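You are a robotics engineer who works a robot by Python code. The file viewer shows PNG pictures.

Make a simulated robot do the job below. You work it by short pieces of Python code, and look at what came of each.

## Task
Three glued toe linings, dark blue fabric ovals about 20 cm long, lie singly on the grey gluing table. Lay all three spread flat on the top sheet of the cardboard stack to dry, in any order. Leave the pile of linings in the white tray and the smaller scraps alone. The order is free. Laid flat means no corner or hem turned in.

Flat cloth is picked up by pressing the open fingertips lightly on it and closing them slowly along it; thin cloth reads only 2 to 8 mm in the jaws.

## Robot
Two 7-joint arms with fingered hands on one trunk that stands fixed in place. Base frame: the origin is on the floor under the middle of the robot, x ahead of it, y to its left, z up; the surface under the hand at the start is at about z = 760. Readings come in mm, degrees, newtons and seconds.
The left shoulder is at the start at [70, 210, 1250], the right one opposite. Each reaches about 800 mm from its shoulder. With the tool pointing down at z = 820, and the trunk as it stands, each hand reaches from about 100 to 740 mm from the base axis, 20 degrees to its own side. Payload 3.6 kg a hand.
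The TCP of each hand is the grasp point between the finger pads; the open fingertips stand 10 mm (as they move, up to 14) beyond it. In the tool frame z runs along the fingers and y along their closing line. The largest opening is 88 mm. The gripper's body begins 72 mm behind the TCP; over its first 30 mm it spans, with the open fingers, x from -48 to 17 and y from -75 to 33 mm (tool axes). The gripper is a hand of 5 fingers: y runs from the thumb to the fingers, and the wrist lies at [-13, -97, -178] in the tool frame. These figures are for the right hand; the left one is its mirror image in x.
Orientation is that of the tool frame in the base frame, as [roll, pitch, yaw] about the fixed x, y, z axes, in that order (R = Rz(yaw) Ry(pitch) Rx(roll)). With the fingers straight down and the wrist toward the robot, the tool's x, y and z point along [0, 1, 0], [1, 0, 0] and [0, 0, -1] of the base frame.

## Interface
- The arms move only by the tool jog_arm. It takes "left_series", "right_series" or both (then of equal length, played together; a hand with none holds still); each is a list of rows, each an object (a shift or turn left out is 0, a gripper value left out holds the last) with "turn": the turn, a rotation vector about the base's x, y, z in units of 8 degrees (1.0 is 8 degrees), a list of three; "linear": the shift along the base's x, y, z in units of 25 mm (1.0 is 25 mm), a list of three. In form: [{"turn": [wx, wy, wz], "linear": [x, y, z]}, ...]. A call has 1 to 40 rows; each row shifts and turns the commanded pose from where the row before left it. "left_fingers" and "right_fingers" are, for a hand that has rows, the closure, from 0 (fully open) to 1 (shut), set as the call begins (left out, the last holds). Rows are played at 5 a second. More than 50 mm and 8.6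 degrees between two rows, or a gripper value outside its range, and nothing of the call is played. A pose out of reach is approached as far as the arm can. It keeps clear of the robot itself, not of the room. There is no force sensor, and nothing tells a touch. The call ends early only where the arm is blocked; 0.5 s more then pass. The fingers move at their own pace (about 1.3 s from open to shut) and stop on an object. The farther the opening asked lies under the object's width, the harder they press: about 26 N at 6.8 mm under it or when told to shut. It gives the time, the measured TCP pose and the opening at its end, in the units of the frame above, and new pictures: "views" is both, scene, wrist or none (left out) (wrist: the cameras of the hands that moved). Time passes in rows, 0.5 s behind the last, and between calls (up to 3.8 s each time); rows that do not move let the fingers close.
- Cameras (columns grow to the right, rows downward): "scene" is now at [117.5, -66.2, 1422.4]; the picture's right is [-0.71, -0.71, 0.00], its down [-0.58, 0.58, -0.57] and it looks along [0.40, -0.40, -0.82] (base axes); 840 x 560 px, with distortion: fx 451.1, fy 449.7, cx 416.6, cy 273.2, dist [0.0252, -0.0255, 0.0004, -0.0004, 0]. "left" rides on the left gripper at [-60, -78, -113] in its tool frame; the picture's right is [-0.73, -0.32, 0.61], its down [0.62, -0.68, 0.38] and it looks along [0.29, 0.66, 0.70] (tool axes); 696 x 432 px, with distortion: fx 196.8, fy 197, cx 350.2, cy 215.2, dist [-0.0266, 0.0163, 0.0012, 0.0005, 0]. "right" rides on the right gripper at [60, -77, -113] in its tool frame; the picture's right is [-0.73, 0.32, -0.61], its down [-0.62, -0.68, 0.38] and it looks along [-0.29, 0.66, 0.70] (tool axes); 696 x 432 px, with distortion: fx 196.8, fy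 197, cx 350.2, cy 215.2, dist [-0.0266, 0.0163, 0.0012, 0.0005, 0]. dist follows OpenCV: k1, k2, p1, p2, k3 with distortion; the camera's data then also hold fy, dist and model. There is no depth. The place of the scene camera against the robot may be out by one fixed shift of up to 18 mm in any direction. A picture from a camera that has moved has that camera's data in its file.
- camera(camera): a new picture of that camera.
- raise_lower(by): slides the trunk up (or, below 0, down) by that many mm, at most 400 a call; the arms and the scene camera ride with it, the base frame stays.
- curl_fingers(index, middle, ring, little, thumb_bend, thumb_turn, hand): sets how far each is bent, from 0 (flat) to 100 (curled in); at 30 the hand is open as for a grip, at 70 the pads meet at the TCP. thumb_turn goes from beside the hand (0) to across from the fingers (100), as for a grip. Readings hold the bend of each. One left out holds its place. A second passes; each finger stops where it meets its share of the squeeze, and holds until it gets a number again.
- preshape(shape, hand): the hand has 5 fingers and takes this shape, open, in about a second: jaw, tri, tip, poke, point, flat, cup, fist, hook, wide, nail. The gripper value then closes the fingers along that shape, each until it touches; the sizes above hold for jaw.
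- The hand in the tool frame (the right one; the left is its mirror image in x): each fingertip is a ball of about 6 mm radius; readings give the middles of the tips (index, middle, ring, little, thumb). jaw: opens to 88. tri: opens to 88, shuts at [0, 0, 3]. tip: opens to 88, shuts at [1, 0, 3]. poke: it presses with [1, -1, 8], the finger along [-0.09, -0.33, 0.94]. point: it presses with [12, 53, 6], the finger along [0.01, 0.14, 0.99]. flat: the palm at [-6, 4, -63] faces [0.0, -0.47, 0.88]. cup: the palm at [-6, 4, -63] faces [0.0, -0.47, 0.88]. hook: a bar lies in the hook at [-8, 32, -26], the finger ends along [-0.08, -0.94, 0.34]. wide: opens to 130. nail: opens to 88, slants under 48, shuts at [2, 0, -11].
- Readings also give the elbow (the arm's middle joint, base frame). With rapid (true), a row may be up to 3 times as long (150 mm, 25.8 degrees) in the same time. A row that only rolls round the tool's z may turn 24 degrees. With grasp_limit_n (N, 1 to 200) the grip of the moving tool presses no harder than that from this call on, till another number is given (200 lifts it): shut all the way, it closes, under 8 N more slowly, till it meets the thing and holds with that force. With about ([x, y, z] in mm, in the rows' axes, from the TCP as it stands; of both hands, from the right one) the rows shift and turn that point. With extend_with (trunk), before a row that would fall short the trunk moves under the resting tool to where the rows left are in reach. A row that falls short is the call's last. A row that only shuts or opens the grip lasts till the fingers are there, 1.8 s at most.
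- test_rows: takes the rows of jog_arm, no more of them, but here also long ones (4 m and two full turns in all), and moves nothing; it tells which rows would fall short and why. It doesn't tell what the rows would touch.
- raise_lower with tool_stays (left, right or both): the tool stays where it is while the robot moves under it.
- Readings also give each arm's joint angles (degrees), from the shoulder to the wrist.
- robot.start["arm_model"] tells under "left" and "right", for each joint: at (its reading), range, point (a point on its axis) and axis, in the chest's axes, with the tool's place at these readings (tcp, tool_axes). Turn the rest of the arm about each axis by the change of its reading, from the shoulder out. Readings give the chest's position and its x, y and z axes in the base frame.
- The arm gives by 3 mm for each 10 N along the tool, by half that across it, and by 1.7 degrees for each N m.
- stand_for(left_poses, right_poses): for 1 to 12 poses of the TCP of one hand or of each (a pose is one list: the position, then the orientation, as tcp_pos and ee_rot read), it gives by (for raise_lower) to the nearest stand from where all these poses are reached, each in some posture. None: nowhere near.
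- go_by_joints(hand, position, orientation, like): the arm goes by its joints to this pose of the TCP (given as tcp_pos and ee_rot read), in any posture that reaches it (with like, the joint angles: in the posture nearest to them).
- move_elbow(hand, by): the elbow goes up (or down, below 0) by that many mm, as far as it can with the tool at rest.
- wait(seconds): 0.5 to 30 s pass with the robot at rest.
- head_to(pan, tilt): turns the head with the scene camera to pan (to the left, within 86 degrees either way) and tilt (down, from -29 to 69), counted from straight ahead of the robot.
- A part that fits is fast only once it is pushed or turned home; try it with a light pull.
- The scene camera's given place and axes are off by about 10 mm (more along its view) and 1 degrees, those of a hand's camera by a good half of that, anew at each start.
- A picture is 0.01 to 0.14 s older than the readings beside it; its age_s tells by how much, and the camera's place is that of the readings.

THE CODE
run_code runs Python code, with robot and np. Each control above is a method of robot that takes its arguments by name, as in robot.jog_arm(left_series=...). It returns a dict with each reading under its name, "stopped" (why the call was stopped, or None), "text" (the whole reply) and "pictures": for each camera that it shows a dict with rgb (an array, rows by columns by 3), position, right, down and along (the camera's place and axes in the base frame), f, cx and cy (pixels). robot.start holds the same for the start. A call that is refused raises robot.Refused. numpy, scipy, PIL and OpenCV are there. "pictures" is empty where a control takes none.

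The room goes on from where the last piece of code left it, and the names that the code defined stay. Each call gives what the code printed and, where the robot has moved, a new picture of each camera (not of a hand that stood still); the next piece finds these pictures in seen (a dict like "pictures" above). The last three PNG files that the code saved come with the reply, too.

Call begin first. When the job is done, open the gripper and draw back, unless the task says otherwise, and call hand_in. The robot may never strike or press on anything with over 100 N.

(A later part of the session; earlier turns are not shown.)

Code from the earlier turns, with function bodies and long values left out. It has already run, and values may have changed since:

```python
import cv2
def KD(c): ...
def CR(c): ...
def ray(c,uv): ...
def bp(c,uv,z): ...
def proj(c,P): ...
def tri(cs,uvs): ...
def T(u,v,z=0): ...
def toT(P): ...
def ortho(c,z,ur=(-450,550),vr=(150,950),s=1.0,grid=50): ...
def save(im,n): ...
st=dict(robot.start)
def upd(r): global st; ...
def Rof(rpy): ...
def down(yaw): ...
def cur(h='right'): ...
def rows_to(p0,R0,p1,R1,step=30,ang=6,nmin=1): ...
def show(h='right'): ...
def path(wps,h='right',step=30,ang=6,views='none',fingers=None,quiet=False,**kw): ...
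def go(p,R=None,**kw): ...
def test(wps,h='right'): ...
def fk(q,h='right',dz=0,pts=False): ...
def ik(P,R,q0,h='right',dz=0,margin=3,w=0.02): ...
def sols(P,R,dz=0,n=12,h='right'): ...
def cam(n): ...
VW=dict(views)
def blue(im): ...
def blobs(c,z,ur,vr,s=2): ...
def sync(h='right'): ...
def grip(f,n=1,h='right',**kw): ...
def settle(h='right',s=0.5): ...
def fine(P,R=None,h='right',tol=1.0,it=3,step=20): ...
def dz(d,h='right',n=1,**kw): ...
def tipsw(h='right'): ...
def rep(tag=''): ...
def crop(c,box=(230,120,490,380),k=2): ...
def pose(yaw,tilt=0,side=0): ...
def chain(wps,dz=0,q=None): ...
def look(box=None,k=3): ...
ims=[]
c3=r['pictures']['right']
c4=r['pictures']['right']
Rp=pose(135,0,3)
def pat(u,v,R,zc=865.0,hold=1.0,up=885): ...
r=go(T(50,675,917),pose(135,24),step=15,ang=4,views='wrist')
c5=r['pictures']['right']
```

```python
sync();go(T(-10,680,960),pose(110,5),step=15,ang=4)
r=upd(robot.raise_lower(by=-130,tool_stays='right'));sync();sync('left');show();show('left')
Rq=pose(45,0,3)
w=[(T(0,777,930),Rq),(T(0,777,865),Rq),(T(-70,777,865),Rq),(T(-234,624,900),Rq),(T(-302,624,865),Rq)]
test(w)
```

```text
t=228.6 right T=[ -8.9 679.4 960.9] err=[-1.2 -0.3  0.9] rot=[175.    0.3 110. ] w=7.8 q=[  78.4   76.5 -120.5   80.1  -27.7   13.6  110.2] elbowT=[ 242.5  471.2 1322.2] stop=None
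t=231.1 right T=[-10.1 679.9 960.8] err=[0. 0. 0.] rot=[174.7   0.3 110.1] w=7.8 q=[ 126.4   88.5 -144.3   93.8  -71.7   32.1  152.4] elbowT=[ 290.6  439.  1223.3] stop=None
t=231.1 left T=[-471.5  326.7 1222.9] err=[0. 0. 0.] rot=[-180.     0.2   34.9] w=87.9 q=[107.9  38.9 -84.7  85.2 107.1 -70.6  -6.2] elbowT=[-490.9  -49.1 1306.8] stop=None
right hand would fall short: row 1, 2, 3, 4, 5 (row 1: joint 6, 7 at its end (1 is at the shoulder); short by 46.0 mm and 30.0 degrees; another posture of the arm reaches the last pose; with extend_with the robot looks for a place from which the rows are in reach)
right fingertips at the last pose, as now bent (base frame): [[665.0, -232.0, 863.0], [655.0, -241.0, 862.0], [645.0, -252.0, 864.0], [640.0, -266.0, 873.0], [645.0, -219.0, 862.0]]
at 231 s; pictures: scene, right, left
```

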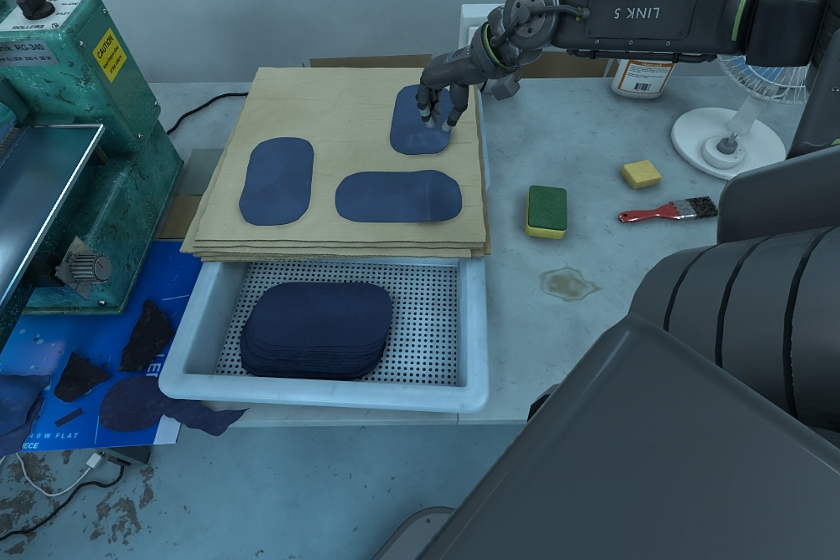

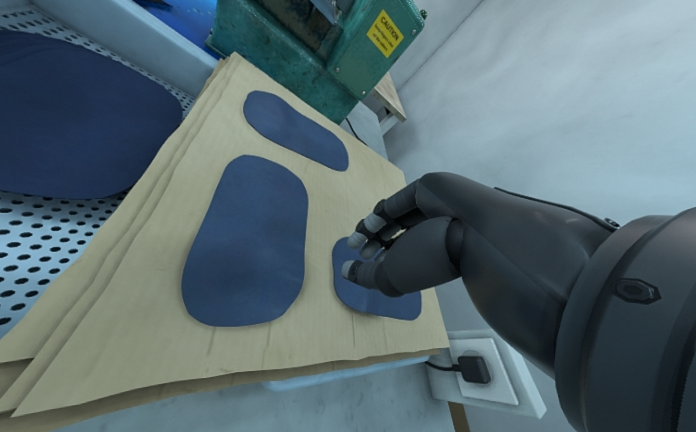

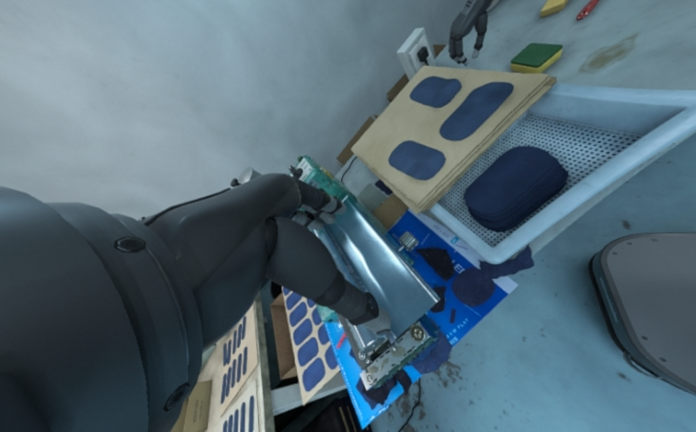

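```python
test([(T(-10,700,1020),pose(110,5))])
sync();go(T(-10,700,1020),pose(110,5),step=15);settle();show()
dzc=st['chest position'][2]-1250.8
q0=np.array(st['right_joint angles'])
Pg=T(-10,770,1000)
q1,e=ik(Pg,pose(45,5),np.array([90,76,-98.5,79.6,53.4,-54.5,69.4]),dz=dzc,w=0.005);print(q1,e)
for s in np.linspace(0,1,9):
    p,Rt,pts=fk(q0+(q1-q0)*s,dz=dzc,pts=True);print(toT(p),'cam',toT(p+Rt@np.array([60,-77,-113])),'elbow',toT(pts[3]),'wrist',toT(pts[5]))
```

```text
every row is in reach
right fingertips at the last pose, as now bent (base frame): [[510.0, -480.0, 1018.0], [514.0, -493.0, 1018.0], [519.0, -506.0, 1021.0], [528.0, -517.0, 1032.0], [490.0, -492.0, 1016.0]]
t=232.6 right T=[  -9.5  700.1 1020.7] err=[-0.2 -0.4  0.7] rot=[175.   -0.2 110.1] w=7.8 q=[ 129.8   87.7 -137.6   89.7  -69.9   43.2  152.2] elbowT=[ 289.   441.  1231.4] stop=None
t=233.1 right T=[  -9.5  700.2 1020.6] err=[-0.2 -0.5  0.6] rot=[175.1  -0.2 110. ] w=7.8 q=[ 129.8   87.7 -137.6   89.7  -70.    43.2  152.2] elbowT=[ 289.   441.  1231.4] stop=None
[ 89.8  75.1 -99.9  87.1  50.4 -60.7  71.2] 0.00014777806982346038
[  -8.2  697.  1021.5] cam [  45.1  606.2 1127.3] elbow [ 287.4  440.7 1228.8] wrist [  98.9  661.3 1190. ]
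[ -55.7  712.1 1059.6] cam [  21.   612.7 1140.4] elbow [ 281.2  445.2 1232.6] wrist [  89.2  662.5 1192.6]
[ -85.6  735.8 1098.6] cam [  -3.4  623.8 1153.4] elbow [ 274.4  450.  1235.1] wrist [  78.3  663.3 1193.8]
[ -96.3  765.9 1128.2] cam [ -25.5  639.5 1164.5] elbow [ 267.1  455.  1236.1] wrist [  66.4  663.7 1193.4]
[ -90.   796.9 1139.6] cam [ -43.1  658.6 1170.4] elbow [ 259.3  459.9 1235.8] wrist [  53.8  663.6 1191.5]
[ -72.   820.6 1128.3] cam [ -55.2  677.6 1167.7] elbow [ 251.3  464.8 1233.9] wrist [  40.9  663.  1188. ]
[ -48.9  828.  1095.4] cam [ -62.5  691.5 1154.5] elbow [ 243.1  469.3 1230.5] wrist [  27.8  661.9 1183. ]
[ -26.8  812.  1048.6] cam [ -66.8  694.9 1132.1] elbow [ 235.   473.5 1225.7] wrist [  15.   660.2 1176.5]
[ -10.  770. 1000.] cam [ -70.   683.4 1105.9] elbow [ 227.1  477.3 1219.4] wrist [   2.6  658.  1168.7]
at 233 s; pictures: scene, right
```

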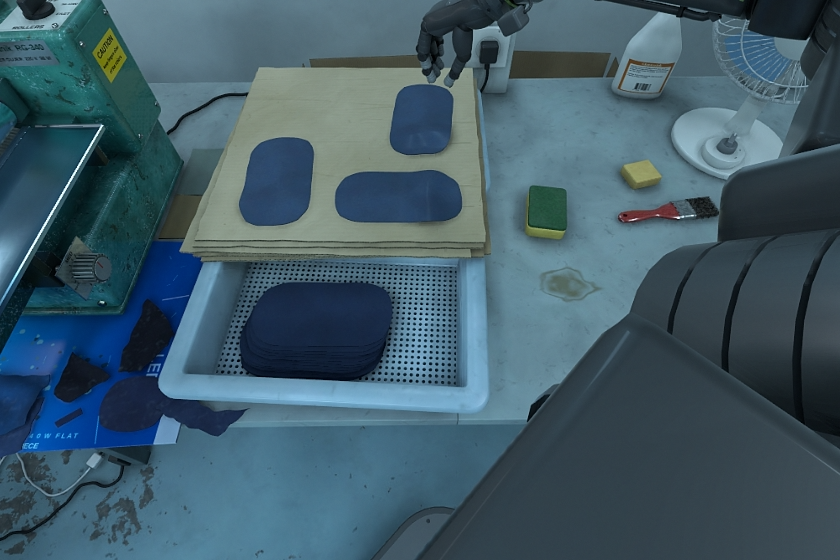

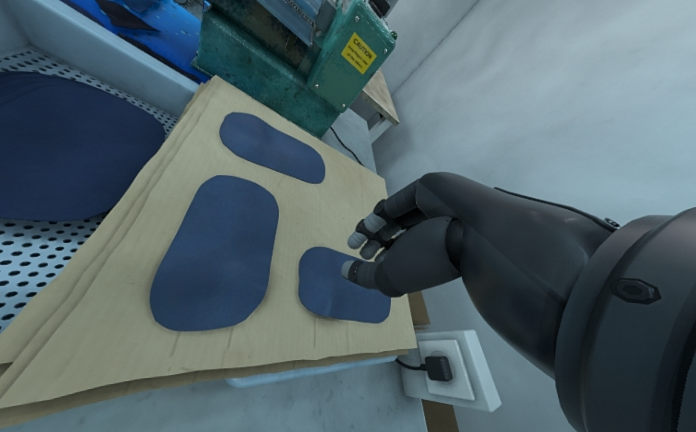

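```python
r=upd(robot.go_by_joints(hand='right',position=Pg.tolist(),orientation=pose(45,5).as_euler('xyz',degrees=True).tolist(),like=q1.tolist()));sync();show()
test(w)
```

```text
t=236.3 right T=[ -9.3 770.2 999.3] err=[0. 0. 0.] rot=[175.1  -0.2  44.8] w=7.8 q=[  92.6   75.6 -102.5   88.4   50.7  -61.2   72. ] elbowT=[ 230.   475.  1221.1] stop=None
every row is in reach
right fingertips at the last pose, as now bent (base frame): [[667.0, -231.0, 863.0], [656.0, -240.0, 862.0], [647.0, -251.0, 865.0], [642.0, -265.0, 874.0], [647.0, -218.0, 863.0]]
at 236 s; pictures: scene, right
```

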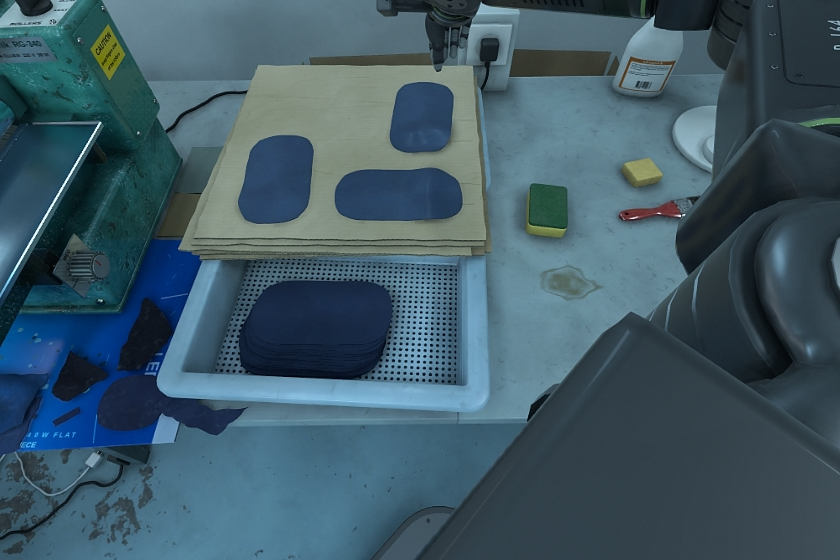

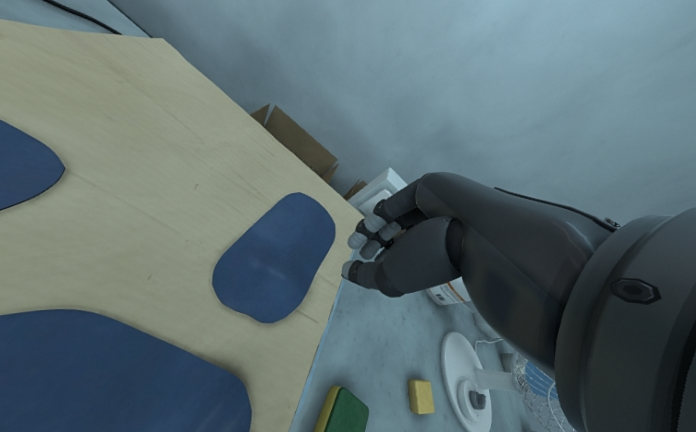

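```python
go(T(2,774,910),Rq,step=15)
for u in (2,-34,-70): pat(u,774,Rq,up=888)
sync();r=go(T(-10,740,925),pose(45,15),step=15,views='wrist');c6=r['pictures']['right']
go(T(-234,624,915),Rq,step=20,ang=4)
for u in (-236,-270,-302): pat(u,622,Rq,up=886)
sync();r=go(T(-240,610,915),pose(45,15),step=15,views='wrist');c7=r['pictures']['right']
save(np.hstack([crop(c6,(170,110,470,410),3),crop(c7,(170,110,470,410),3)]),'a.png')
```

```text
t=238.1 right T=[  0.8 773.6 911.5] err=[0.6 1.1 1.5] rot=[179.8  -2.8  45.1] w=7.8 q=[  81.2   72.3 -104.    78.7   54.1  -46.9   73.5] elbowT=[ 216.9  485.1 1199.3] stop=None
pat t=242.7 [  1.9 773.1 866. ] [-180.    -2.9   45. ] 7.6 [[10.7, 2.8], [10.6, 2.8], [10.6, 0.4], [-11.9, 2.7]] None
pat t=248.6 [-33.9 773.  865.8] [-179.9   -2.9   45.1] 7.6 [[10.0, 2.3], [10.6, 2.8], [10.6, 0.4], [-11.9, 2.7]] None
pat t=254.9 [-69.4 772.8 865.8] [179.9  -2.8  45.1] 7.6 [[10.0, 2.9], [10.6, 2.8], [10.6, 0.4], [-11.9, 2.7]] None
t=257.7 right T=[ -8.6 739.1 924.8] err=[-1.6 -0.3 -0.2] rot=[165.1  -0.3  44.6] w=7.6 q=[  78.3   76.5 -104.2   97.7   24.1  -58.2   98.9] elbowT=[ 239.6  472.6 1199.4] stop=None
t=261.8 right T=[-230.8  623.   914.3] err=[-3.  -1.5 -0.7] rot=[179.8  -3.3  44.8] w=7.6 q=[  80.1   44.4 -100.4   89.2   43.8  -74.6  104.2] elbowT=[  71.9  501.6 1181.5] stop=None
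pat t=266.5 [-236.6  622.4  866.1] [179.9  -3.2  44.9] 7.3 [[11.1, 2.7], [10.6, 2.8], [10.6, 0.4], [-11.9, 2.7]] None
pat t=272.0 [-270.   620.8  865.4] [179.9  -2.8  44.8] 7.4 [[11.1, 2.7], [10.6, 2.8], [10.6, 0.4], [-11.9, 2.7]] None
pat t=278.0 [-302.1  622.5  865.1] [-179.9   -3.2   44.8] 7.9 [[9.0, 3.0], [10.6, 2.8], [10.6, 0.4], [-11.9, 2.7]] None
t=280.7 right T=[-240.1  611.4  914.4] err=[ 1.1 -0.9 -0.6] rot=[164.8   0.1  45.3] w=8.1 q=[  89.7   35.5 -121.3   92.9   36.4  -80.3  122.5] elbowT=[  23.4  494.1 1217.8] stop=None
at 281 s; pictures: scene, right, a.png
```

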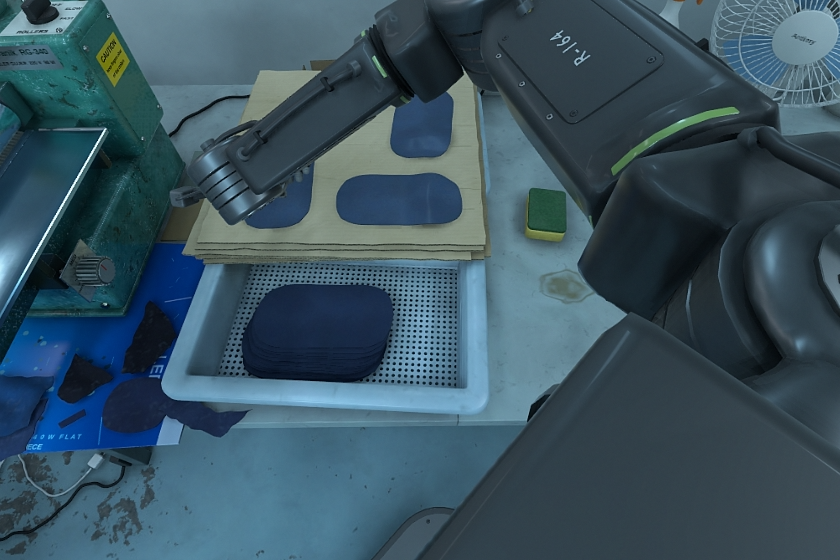

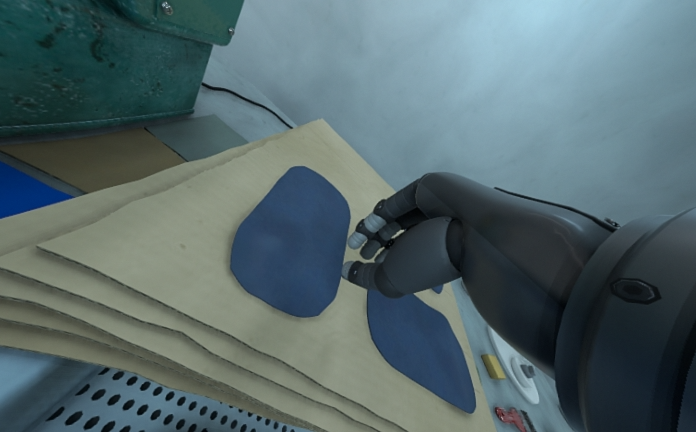

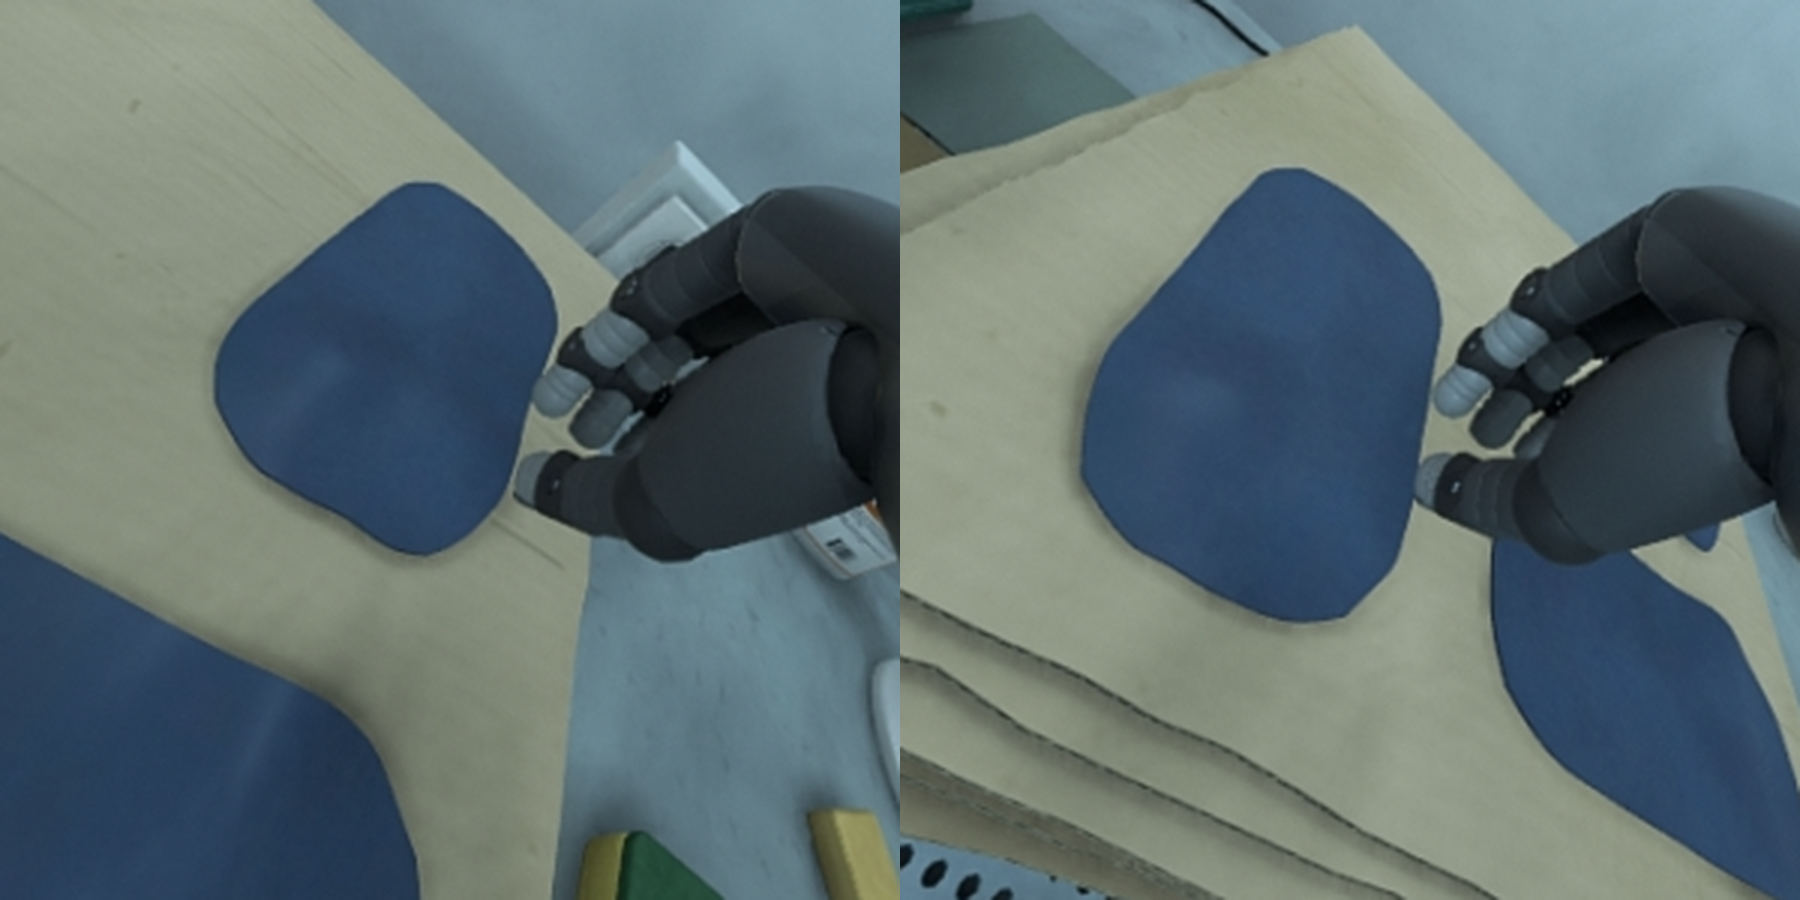

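```python
sync()
w=[(T(-200,640,990),pose(50,5)),(T(60,600,1030),pose(60,0))]
test(w)
path(w,step=20,ang=4,fingers=0.0)
r=upd(robot.raise_lower(by=1399-st['chest position'][2]));sync();sync('left');show();show('left')
w=[(T(160,520,1150),pose(65,0))];test(w);path(w,step=20,ang=4)
upd(robot.wait(seconds=3));show()
cs=cam('scene');cr=cam('right')
for nm,c in (('scene',cs),('wrist',cr)):
    print(nm,*blobs(c,859,(-380,70),(560,1050)),sep='\n  ')
print('start scene',*blobs(VW['s1'],761,(90,400),(330,1060)),sep='\n  ')
save(np.hstack([ortho(c,858,(-420,120),(500,1060),1.4,grid=0) for c in (cs,cr)]),'c.png')
save(np.hstack([ortho(c,761,(60,500),(280,900),1.4) for c in (VW['r2'],cr)]),'b.png')
save(np.vstack([VW['s1']['rgb'],cs['rgb']]),'a.png')
```

```text
every row is in reach
right fingertips at the last pose, as now bent (base frame): [[392.0, -467.0, 1028.0], [385.0, -479.0, 1029.0], [379.0, -492.0, 1032.0], [377.0, -506.0, 1042.0], [370.0, -460.0, 1029.0]]
t=285.7 right T=[  60.5  600.4 1033.5] err=[-0.  -0.6  3.5] rot=[179.9   0.1  59.5] w=82.1 q=[ 111.1  107.9 -109.4  129.3   55.3  -72.6   56.2] elbowT=[ 353.9  368.6 1190.2] stop=None
t=288.5 right T=[  59.5  600.3 1207.7] err=[0. 0. 0.] rot=[-180.     0.1   59.6] w=82.1 q=[ 111.   107.9 -109.   129.3   55.5  -72.8   56.1] elbowT=[ 354.   366.9 1363. ] stop=None
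t=288.5 left T=[-470.3  326.9 1395.9] err=[0. 0. 0.] rot=[-180.     0.2   34.9] w=87.9 q=[107.9  38.7 -84.4  85.  107.  -70.8  -6.1] elbowT=[-490.7  -46.5 1478.9] stop=None
every row is in reach
right fingertips at the last pose, as now bent (base frame): [[299.0, -497.0, 1146.0], [295.0, -510.0, 1145.0], [290.0, -523.0, 1149.0], [282.0, -534.0, 1165.0], [208.0, -460.0, 1148.0]]
t=290.9 right T=[ 159.5  519.1 1149.4] err=[-0.3  1.  -0.6] rot=[-179.8   -0.1   64.9] w=82.1 q=[ 101.7  137.6 -110.4  138.7   55.4  -56.4   34.2] elbowT=[ 401.8  216.  1344.7] stop=None
t=294.0 right T=[ 159.6  519.2 1149.5] err=[-0.3  0.8 -0.5] rot=[-179.8   -0.1   64.9] w=82.1 q=[ 101.7  137.6 -110.4  138.7   55.4  -56.4   34.2] elbowT=[ 401.8  216.  1344.7] stop=None
scene
  [-83.5  36.  763.  973.5 211.2]
  [-326.  -210.5  599.   808.   208. ]
  [-167.    37.5  606.   720.5  208.1]
wrist
  [-87.   24.5 734.5 926.5 180.6]
  [-321.5 -211.   579.5  775.   188.4]
  [-168.    28.5  584.5  691.5  186.4]
start scene
  [ 128.5  247.   794.5 1014.5  225.5]
  [243.5 360.  481.  685.5 173.7]
  [110.  223.5 367.  578.5 186.7]
at 294 s; pictures: scene, right, left, c.png, b.png, a.png
```

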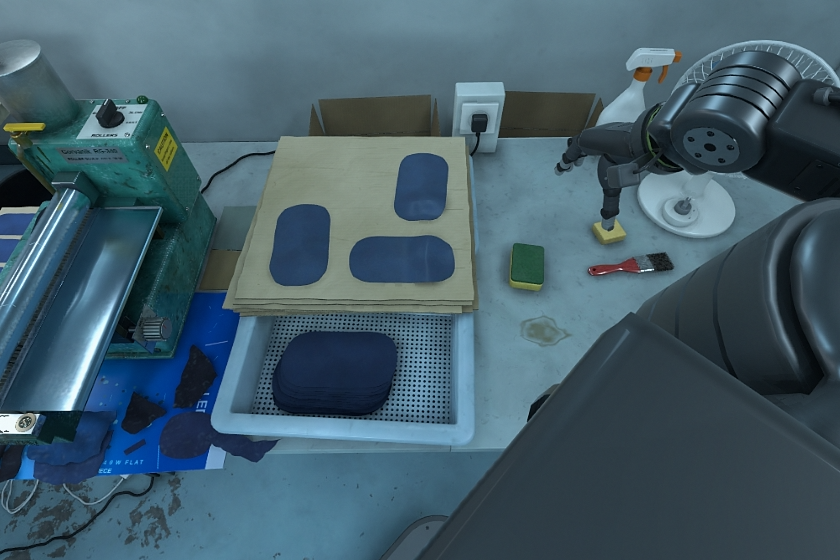

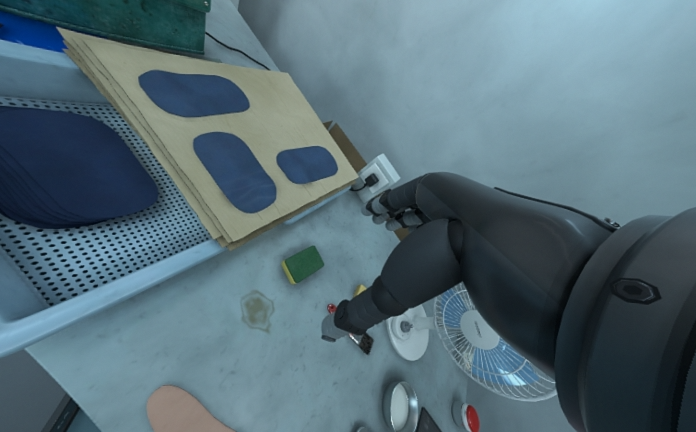

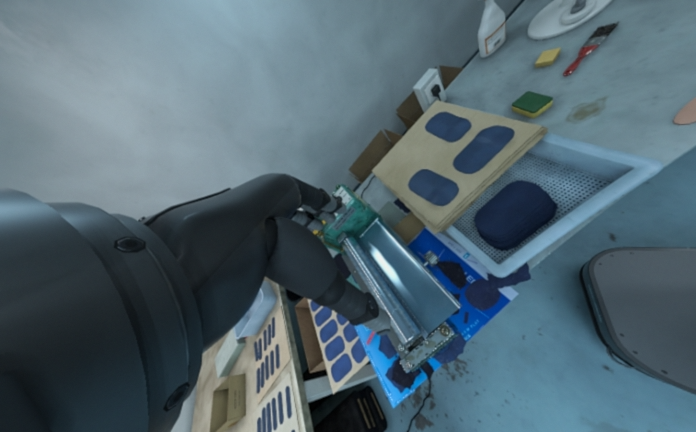

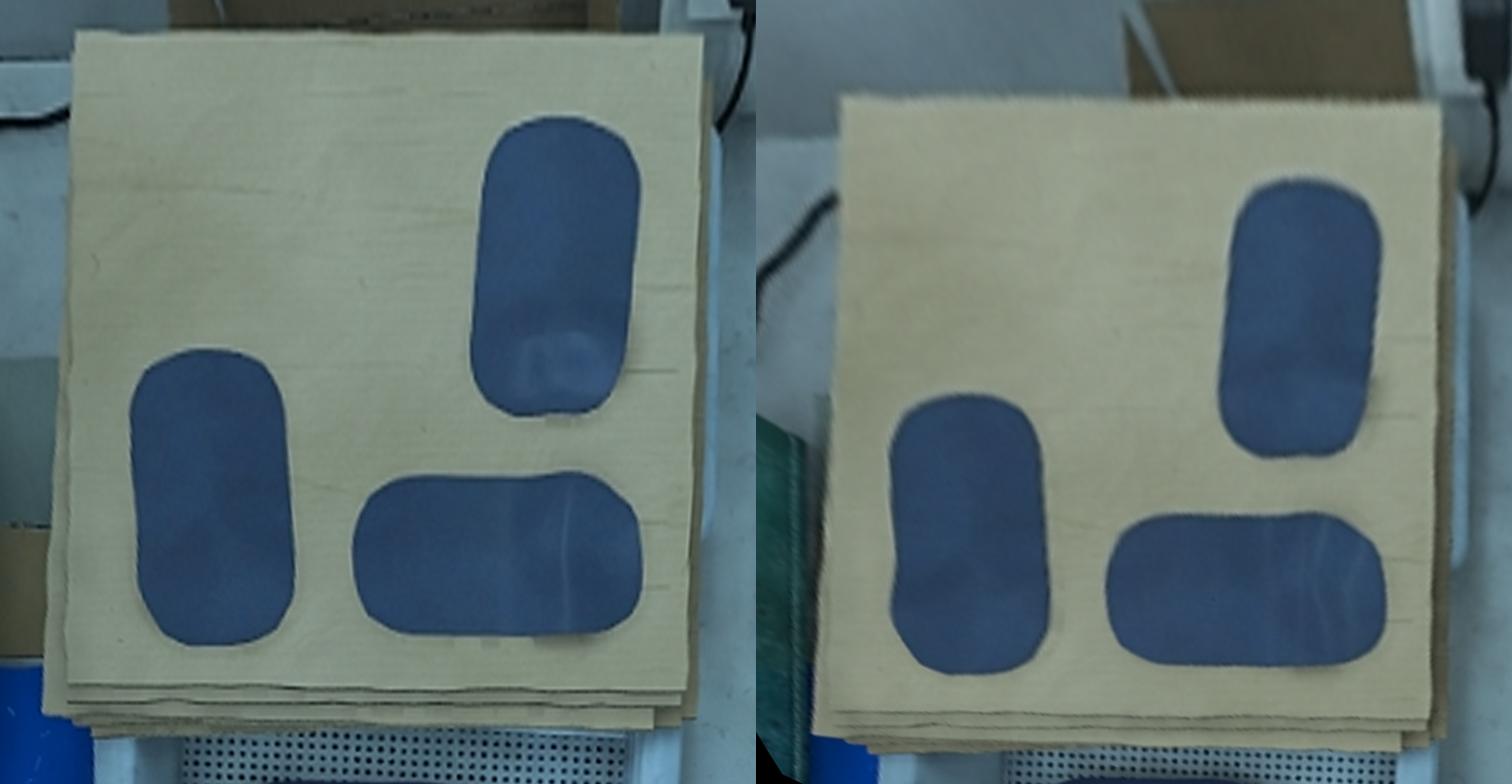

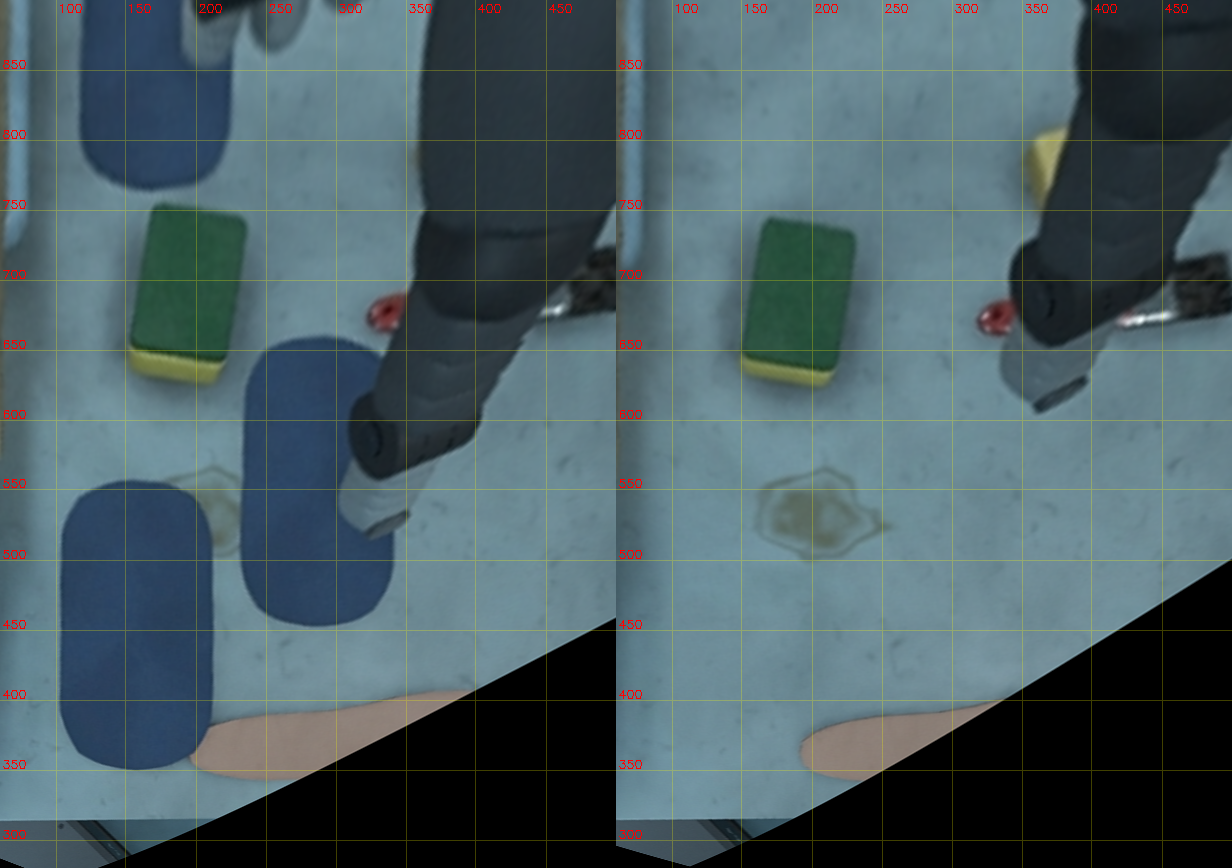

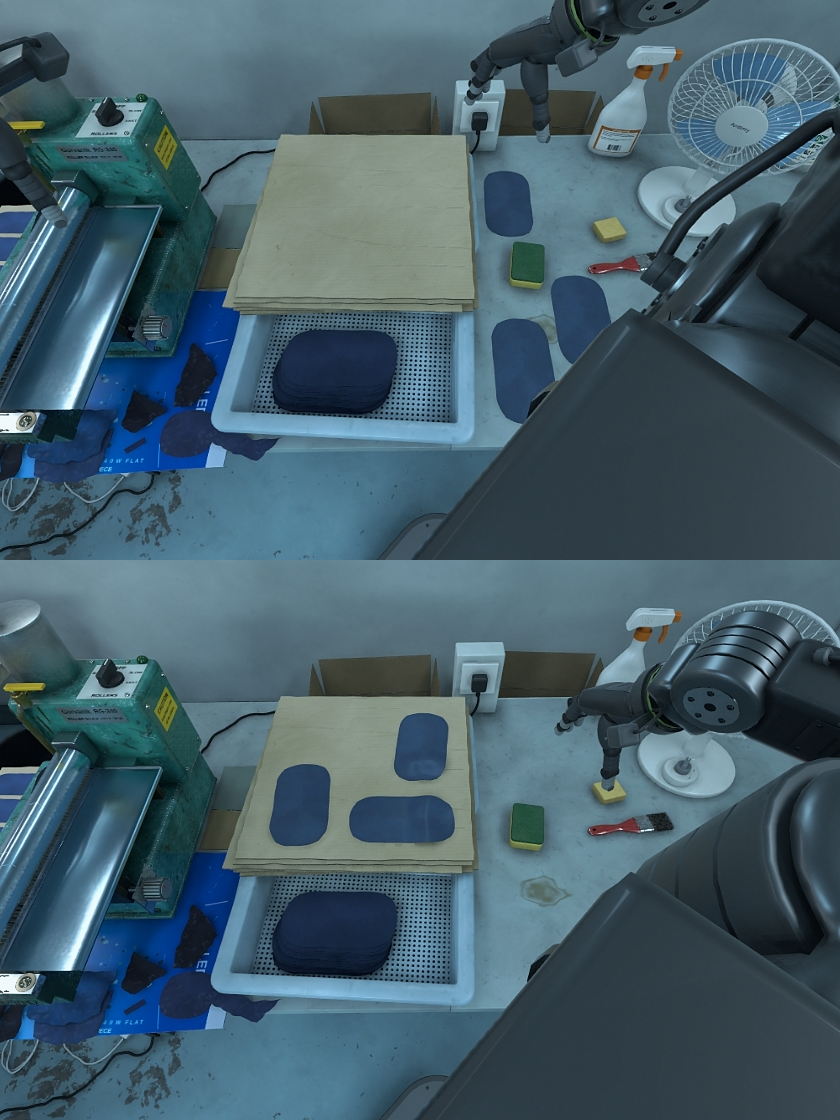

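```python
sync()
w=[(T(40,760,1130),pose(50,5))];test(w);path(w,step=20,ang=4)
r=upd(robot.raise_lower(by=-170));sync();sync('left');show();show('left')
w=[(T(35,850,925),pose(45,0)),(T(20,700,925),pose(45,0)),(T(-200,700,925),pose(45,0))];test(w)
```

```text
every row is in reach
right fingertips at the last pose, as now bent (base frame): [[548.0, -594.0, 1131.0], [541.0, -606.0, 1131.0], [533.0, -617.0, 1135.0], [521.0, -624.0, 1150.0], [470.0, -535.0, 1124.0]]
t=299.9 right T=[  42.2  761.1 1130.6] err=[-0.8 -2.3  0.6] rot=[174.9   0.4  50.2] w=82.1 q=[ 107.9   82.4 -128.    91.2   49.4  -47.2   70.9] elbowT=[ 262.6  456.1 1402. ] stop=None
t=302.9 right T=[ 42.5 759.9 959.3] err=[0. 0. 0.] rot=[174.8   0.4  50.3] w=82.1 q=[ 101.9   82.8 -121.6   91.1   48.8  -47.5   70.5] elbowT=[ 266.2  458.6 1229. ] stop=None
t=302.9 left T=[-470.7  327.6 1224.9] err=[0. 0. 0.] rot=[-180.     0.1   34.9] w=87.9 q=[107.9  38.9 -84.7  85.5 106.9 -70.4  -6. ] elbowT=[-493.   -48.2 1312.4] stop=None
every row is in reach
right fingertips at the last pose, as now bent (base frame): [[674.0, -384.0, 923.0], [665.0, -395.0, 922.0], [656.0, -406.0, 926.0], [645.0, -413.0, 942.0], [601.0, -318.0, 925.0]]
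at 303 s; pictures: scene, right, left
```

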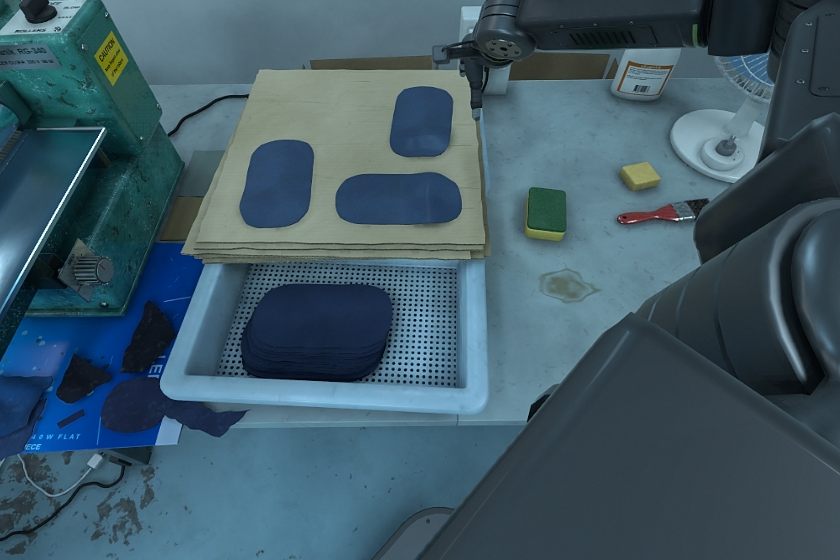

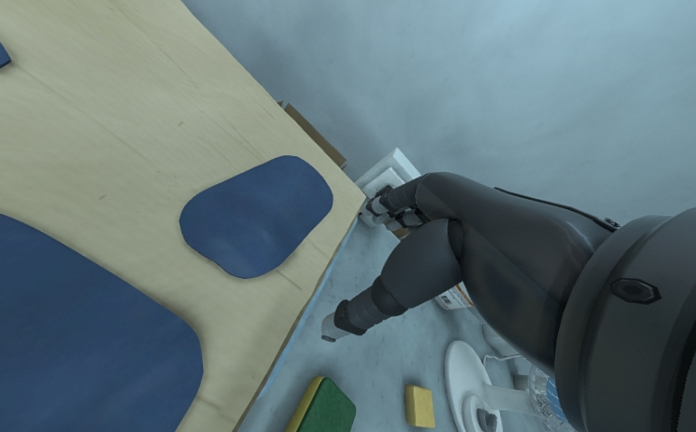

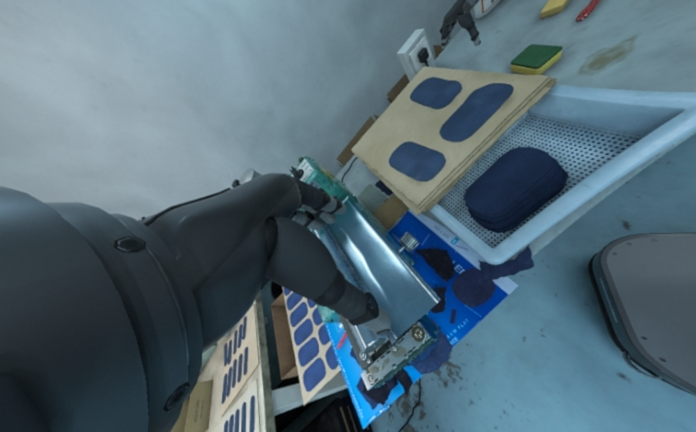

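```python
tops=[]
for P,R in w:
    go(P,R,step=20,ang=4);settle();tops.append(cam('right'))
s=3
ims=[ortho(c,761,(210,360),(430,680),s,grid=0) for c in [VW['r3b']]]
ims+=[ortho(tops[0],858,(-100,50),(705,955),s,grid=0),np.rot90(ortho(tops[1],858,(-190,60),(565,715),s,grid=0),-1),ortho(tops[2],858,(-340,-190),(555,805),s,grid=0)]
save(np.hstack(ims),'a.png')
save(crop(tops[0],(120,150,400,430),4),'b.png')
def outline(im):
    f=cv2.GaussianBlur(im,(0,0),1).astype(float);g=f[...,0]
    h,wd=g.shape;inside=np.median(g[h//2-50:h//2+50,wd//2-50:wd//2+50]);outside=np.median(np.r_[g[:,:15].ravel(),g[:15].ravel()])
    m=((g<(inside+outside)/2)&(f[...,2]-f[...,0]>18)).astype(np.uint8)
    n,lab=cv2.connectedComponents(m);m=(lab==lab[h//2,wd//2]).astype(np.uint8)
    ct=max(cv2.findContours(m,cv2.RETR_EXTERNAL,cv2.CHAIN_APPROX_NONE)[0],key=len)
    return np.array(cv2.minAreaRect(ct)[1])/s,cv2.contourArea(ct)/s/s/100
for im in ims:print(outline(np.ascontiguousarray(im)))
```

```text
t=306.8 right T=[ 34.7 852.  926.6] err=[ 1.6 -1.2  1.6] rot=[-179.7   -0.3   45. ] w=82.1 q=[  88.    60.7 -118.3   48.6   81.7  -37.3   47.3] elbowT=[ 157.3  498.2 1209.6] stop=None
t=309.8 right T=[ 21.2 700.9 924.4] err=[-0.2 -1.5 -0.6] rot=[179.9  -0.1  44.9] w=82.1 q=[  95.6   82.1 -119.5  100.9   45.   -55.9   85. ] elbowT=[ 264.5  460.3 1224. ] stop=None
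t=314.1 right T=[-199.8  702.1  925.8] err=[ 1.3 -1.6  0.8] rot=[-180.    -0.1   44.9] w=82.1 q=[  89.7   43.7 -114.2   74.9   55.4  -62.2   93.4] elbowT=[  62.6  503.8 1218.9] stop=None
(array([129.4, 226.9]), 194.48944444444444)
(array([109.9, 202.6]), 200.93166666666667)
(array([249.7, 149.7]), 373.66777777777776)
(array([201.9, 110.4]), 201.23166666666668)
at 315 s; pictures: scene, right, a.png, b.png
```

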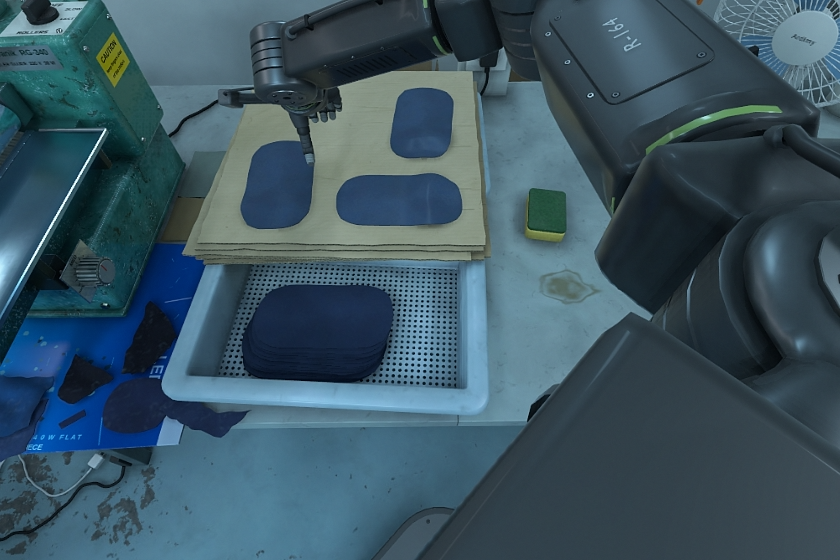

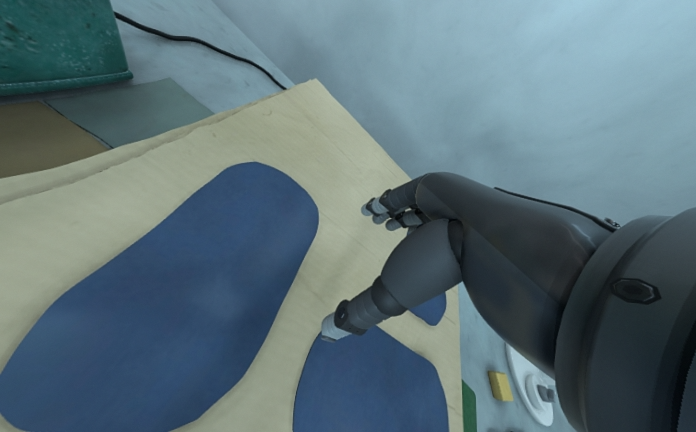

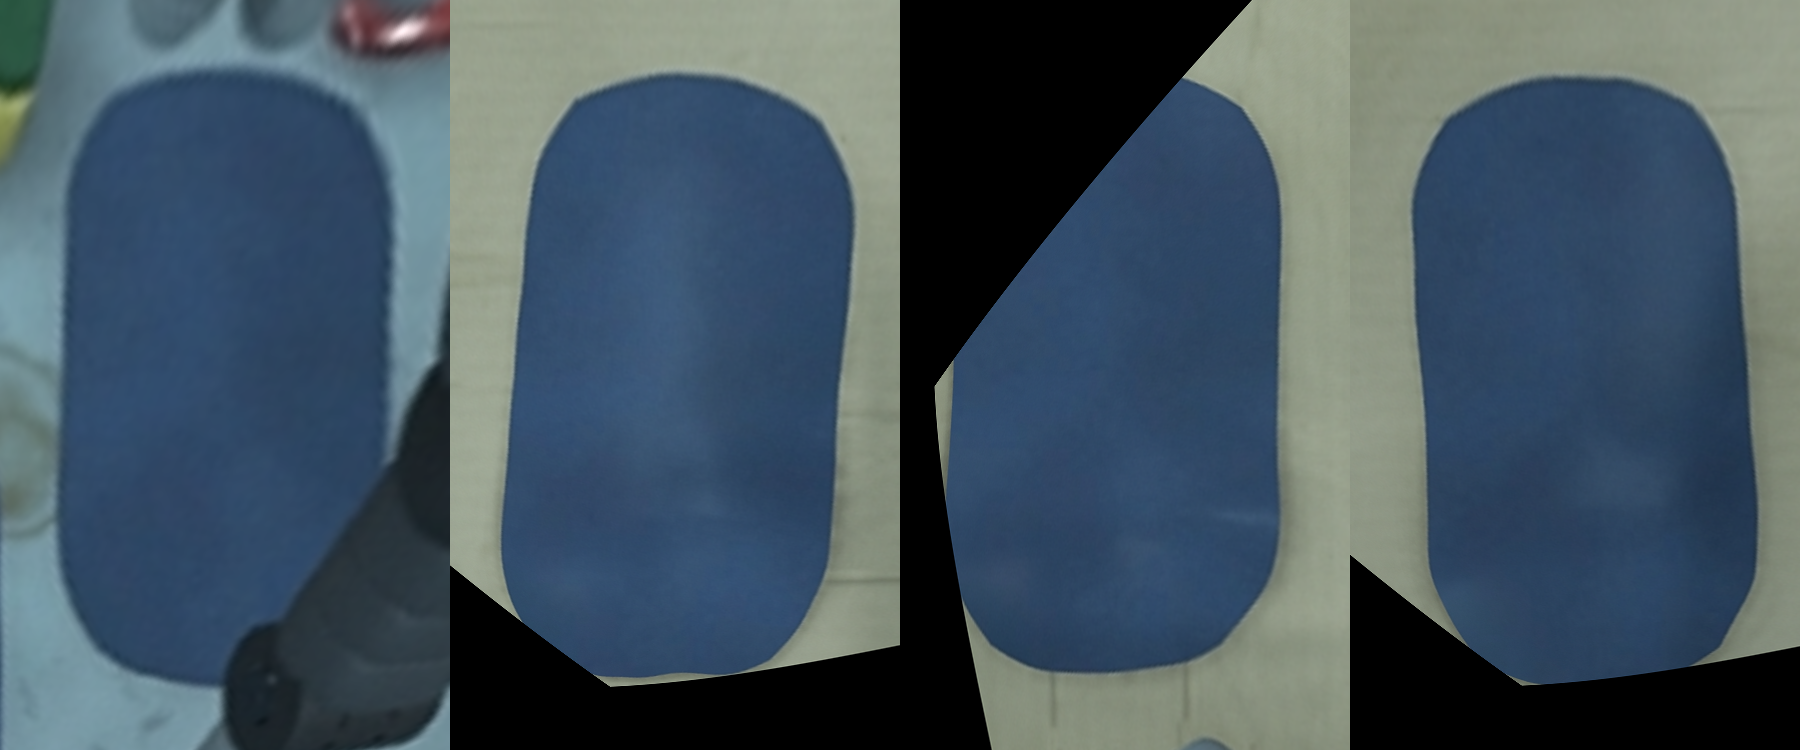

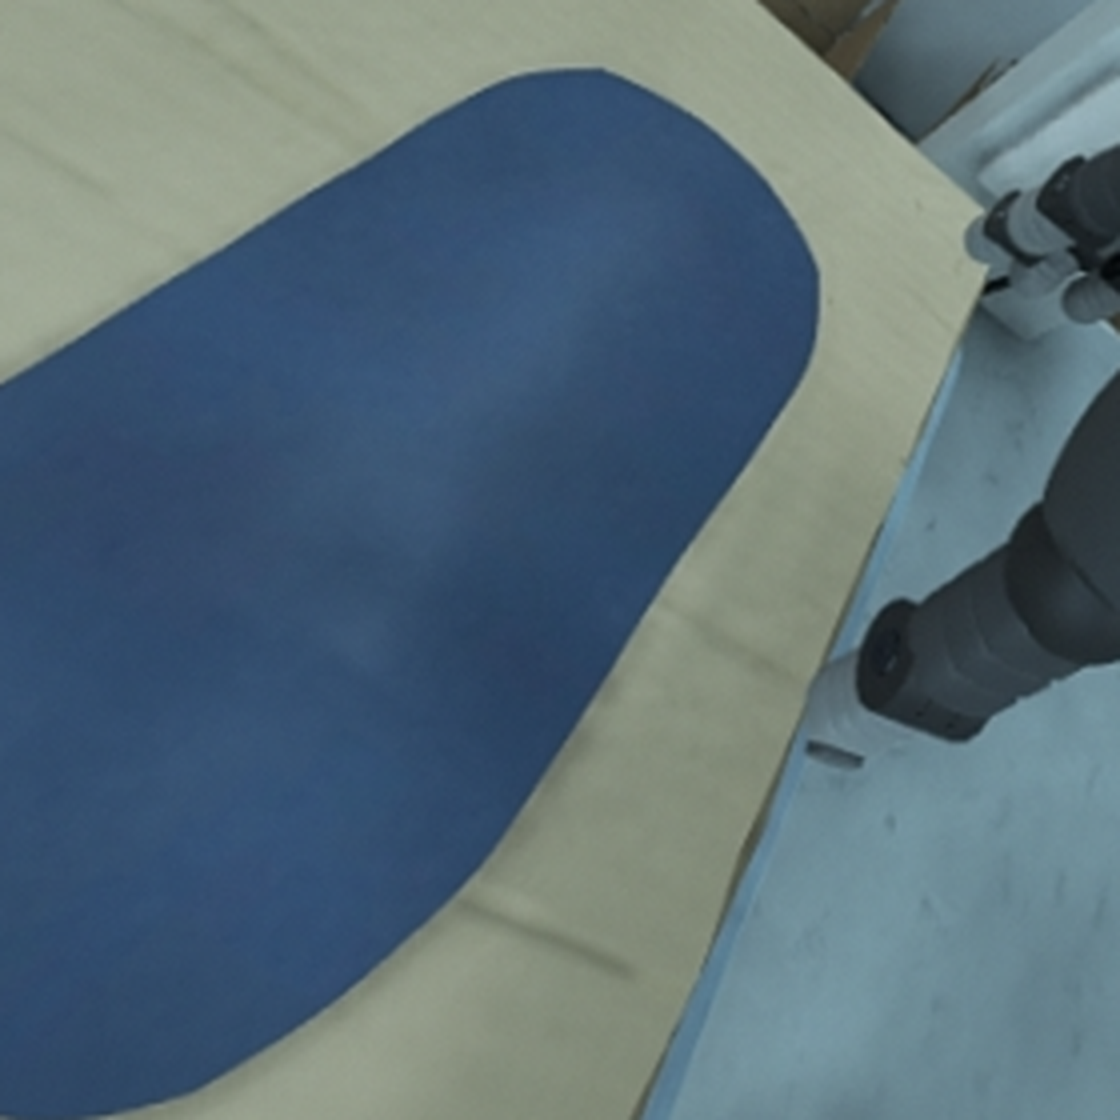

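```python
sync()
w=[(T(50,720,935),pose(45,20)),(T(50,720,900),pose(45,35))];test(w)
path(w,step=18,ang=4,fingers=0.7);settle();c8=cam('right');show();print(toT(c8['position']))
def virt(c,target,f=1100,wd=1200,h=600):
    o=np.array(c['position'],float);a=target-o;a/=np.linalg.norm(a);r=np.cross(a,[0,0,1]);r/=np.linalg.norm(r);d=np.cross(a,r)
    xx,yy=np.meshgrid((np.arange(wd)-wd/2)/f,(np.arange(h)-h/2)/f)
    P=o+100*(a+xx.reshape(-1,1)*r+yy.reshape(-1,1)*d);q=proj(c,P).astype(np.float32)
    return cv2.remap(np.ascontiguousarray(c['rgb']),q[:,0].reshape(h,wd),q[:,1].reshape(h,wd),cv2.INTER_CUBIC)
save(virt(c8,T(-30,750,860)),'a.png')
```

```text
every row is in reach
right fingertips at the last pose, as now bent (base frame): [[505.0, -569.0, 925.0], [497.0, -580.0, 925.0], [486.0, -589.0, 929.0], [468.0, -590.0, 940.0], [443.0, -514.0, 870.0]]
t=321.3 right T=[ 51.2 719.4 899.7] err=[-1.3 -0.4 -0.3] rot=[145.    0.1  45. ] w=25.2 q=[  77.8   79.8 -123.9  103.9  -12.5  -68.1  130.5] elbowT=[ 258.8  460.8 1197.5] stop=None
t=321.8 right T=[ 49.7 717.5 899.1] err=[-1.6  2.  -0.9] rot=[145.1   0.2  45.1] w=25.2 q=[  77.7   79.8 -123.8  104.   -12.3  -68.2  130.4] elbowT=[ 258.8  460.8 1197.5] stop=None
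[ -8.8 590.  948.1]
at 322 s; pictures: scene, right, a.png
```

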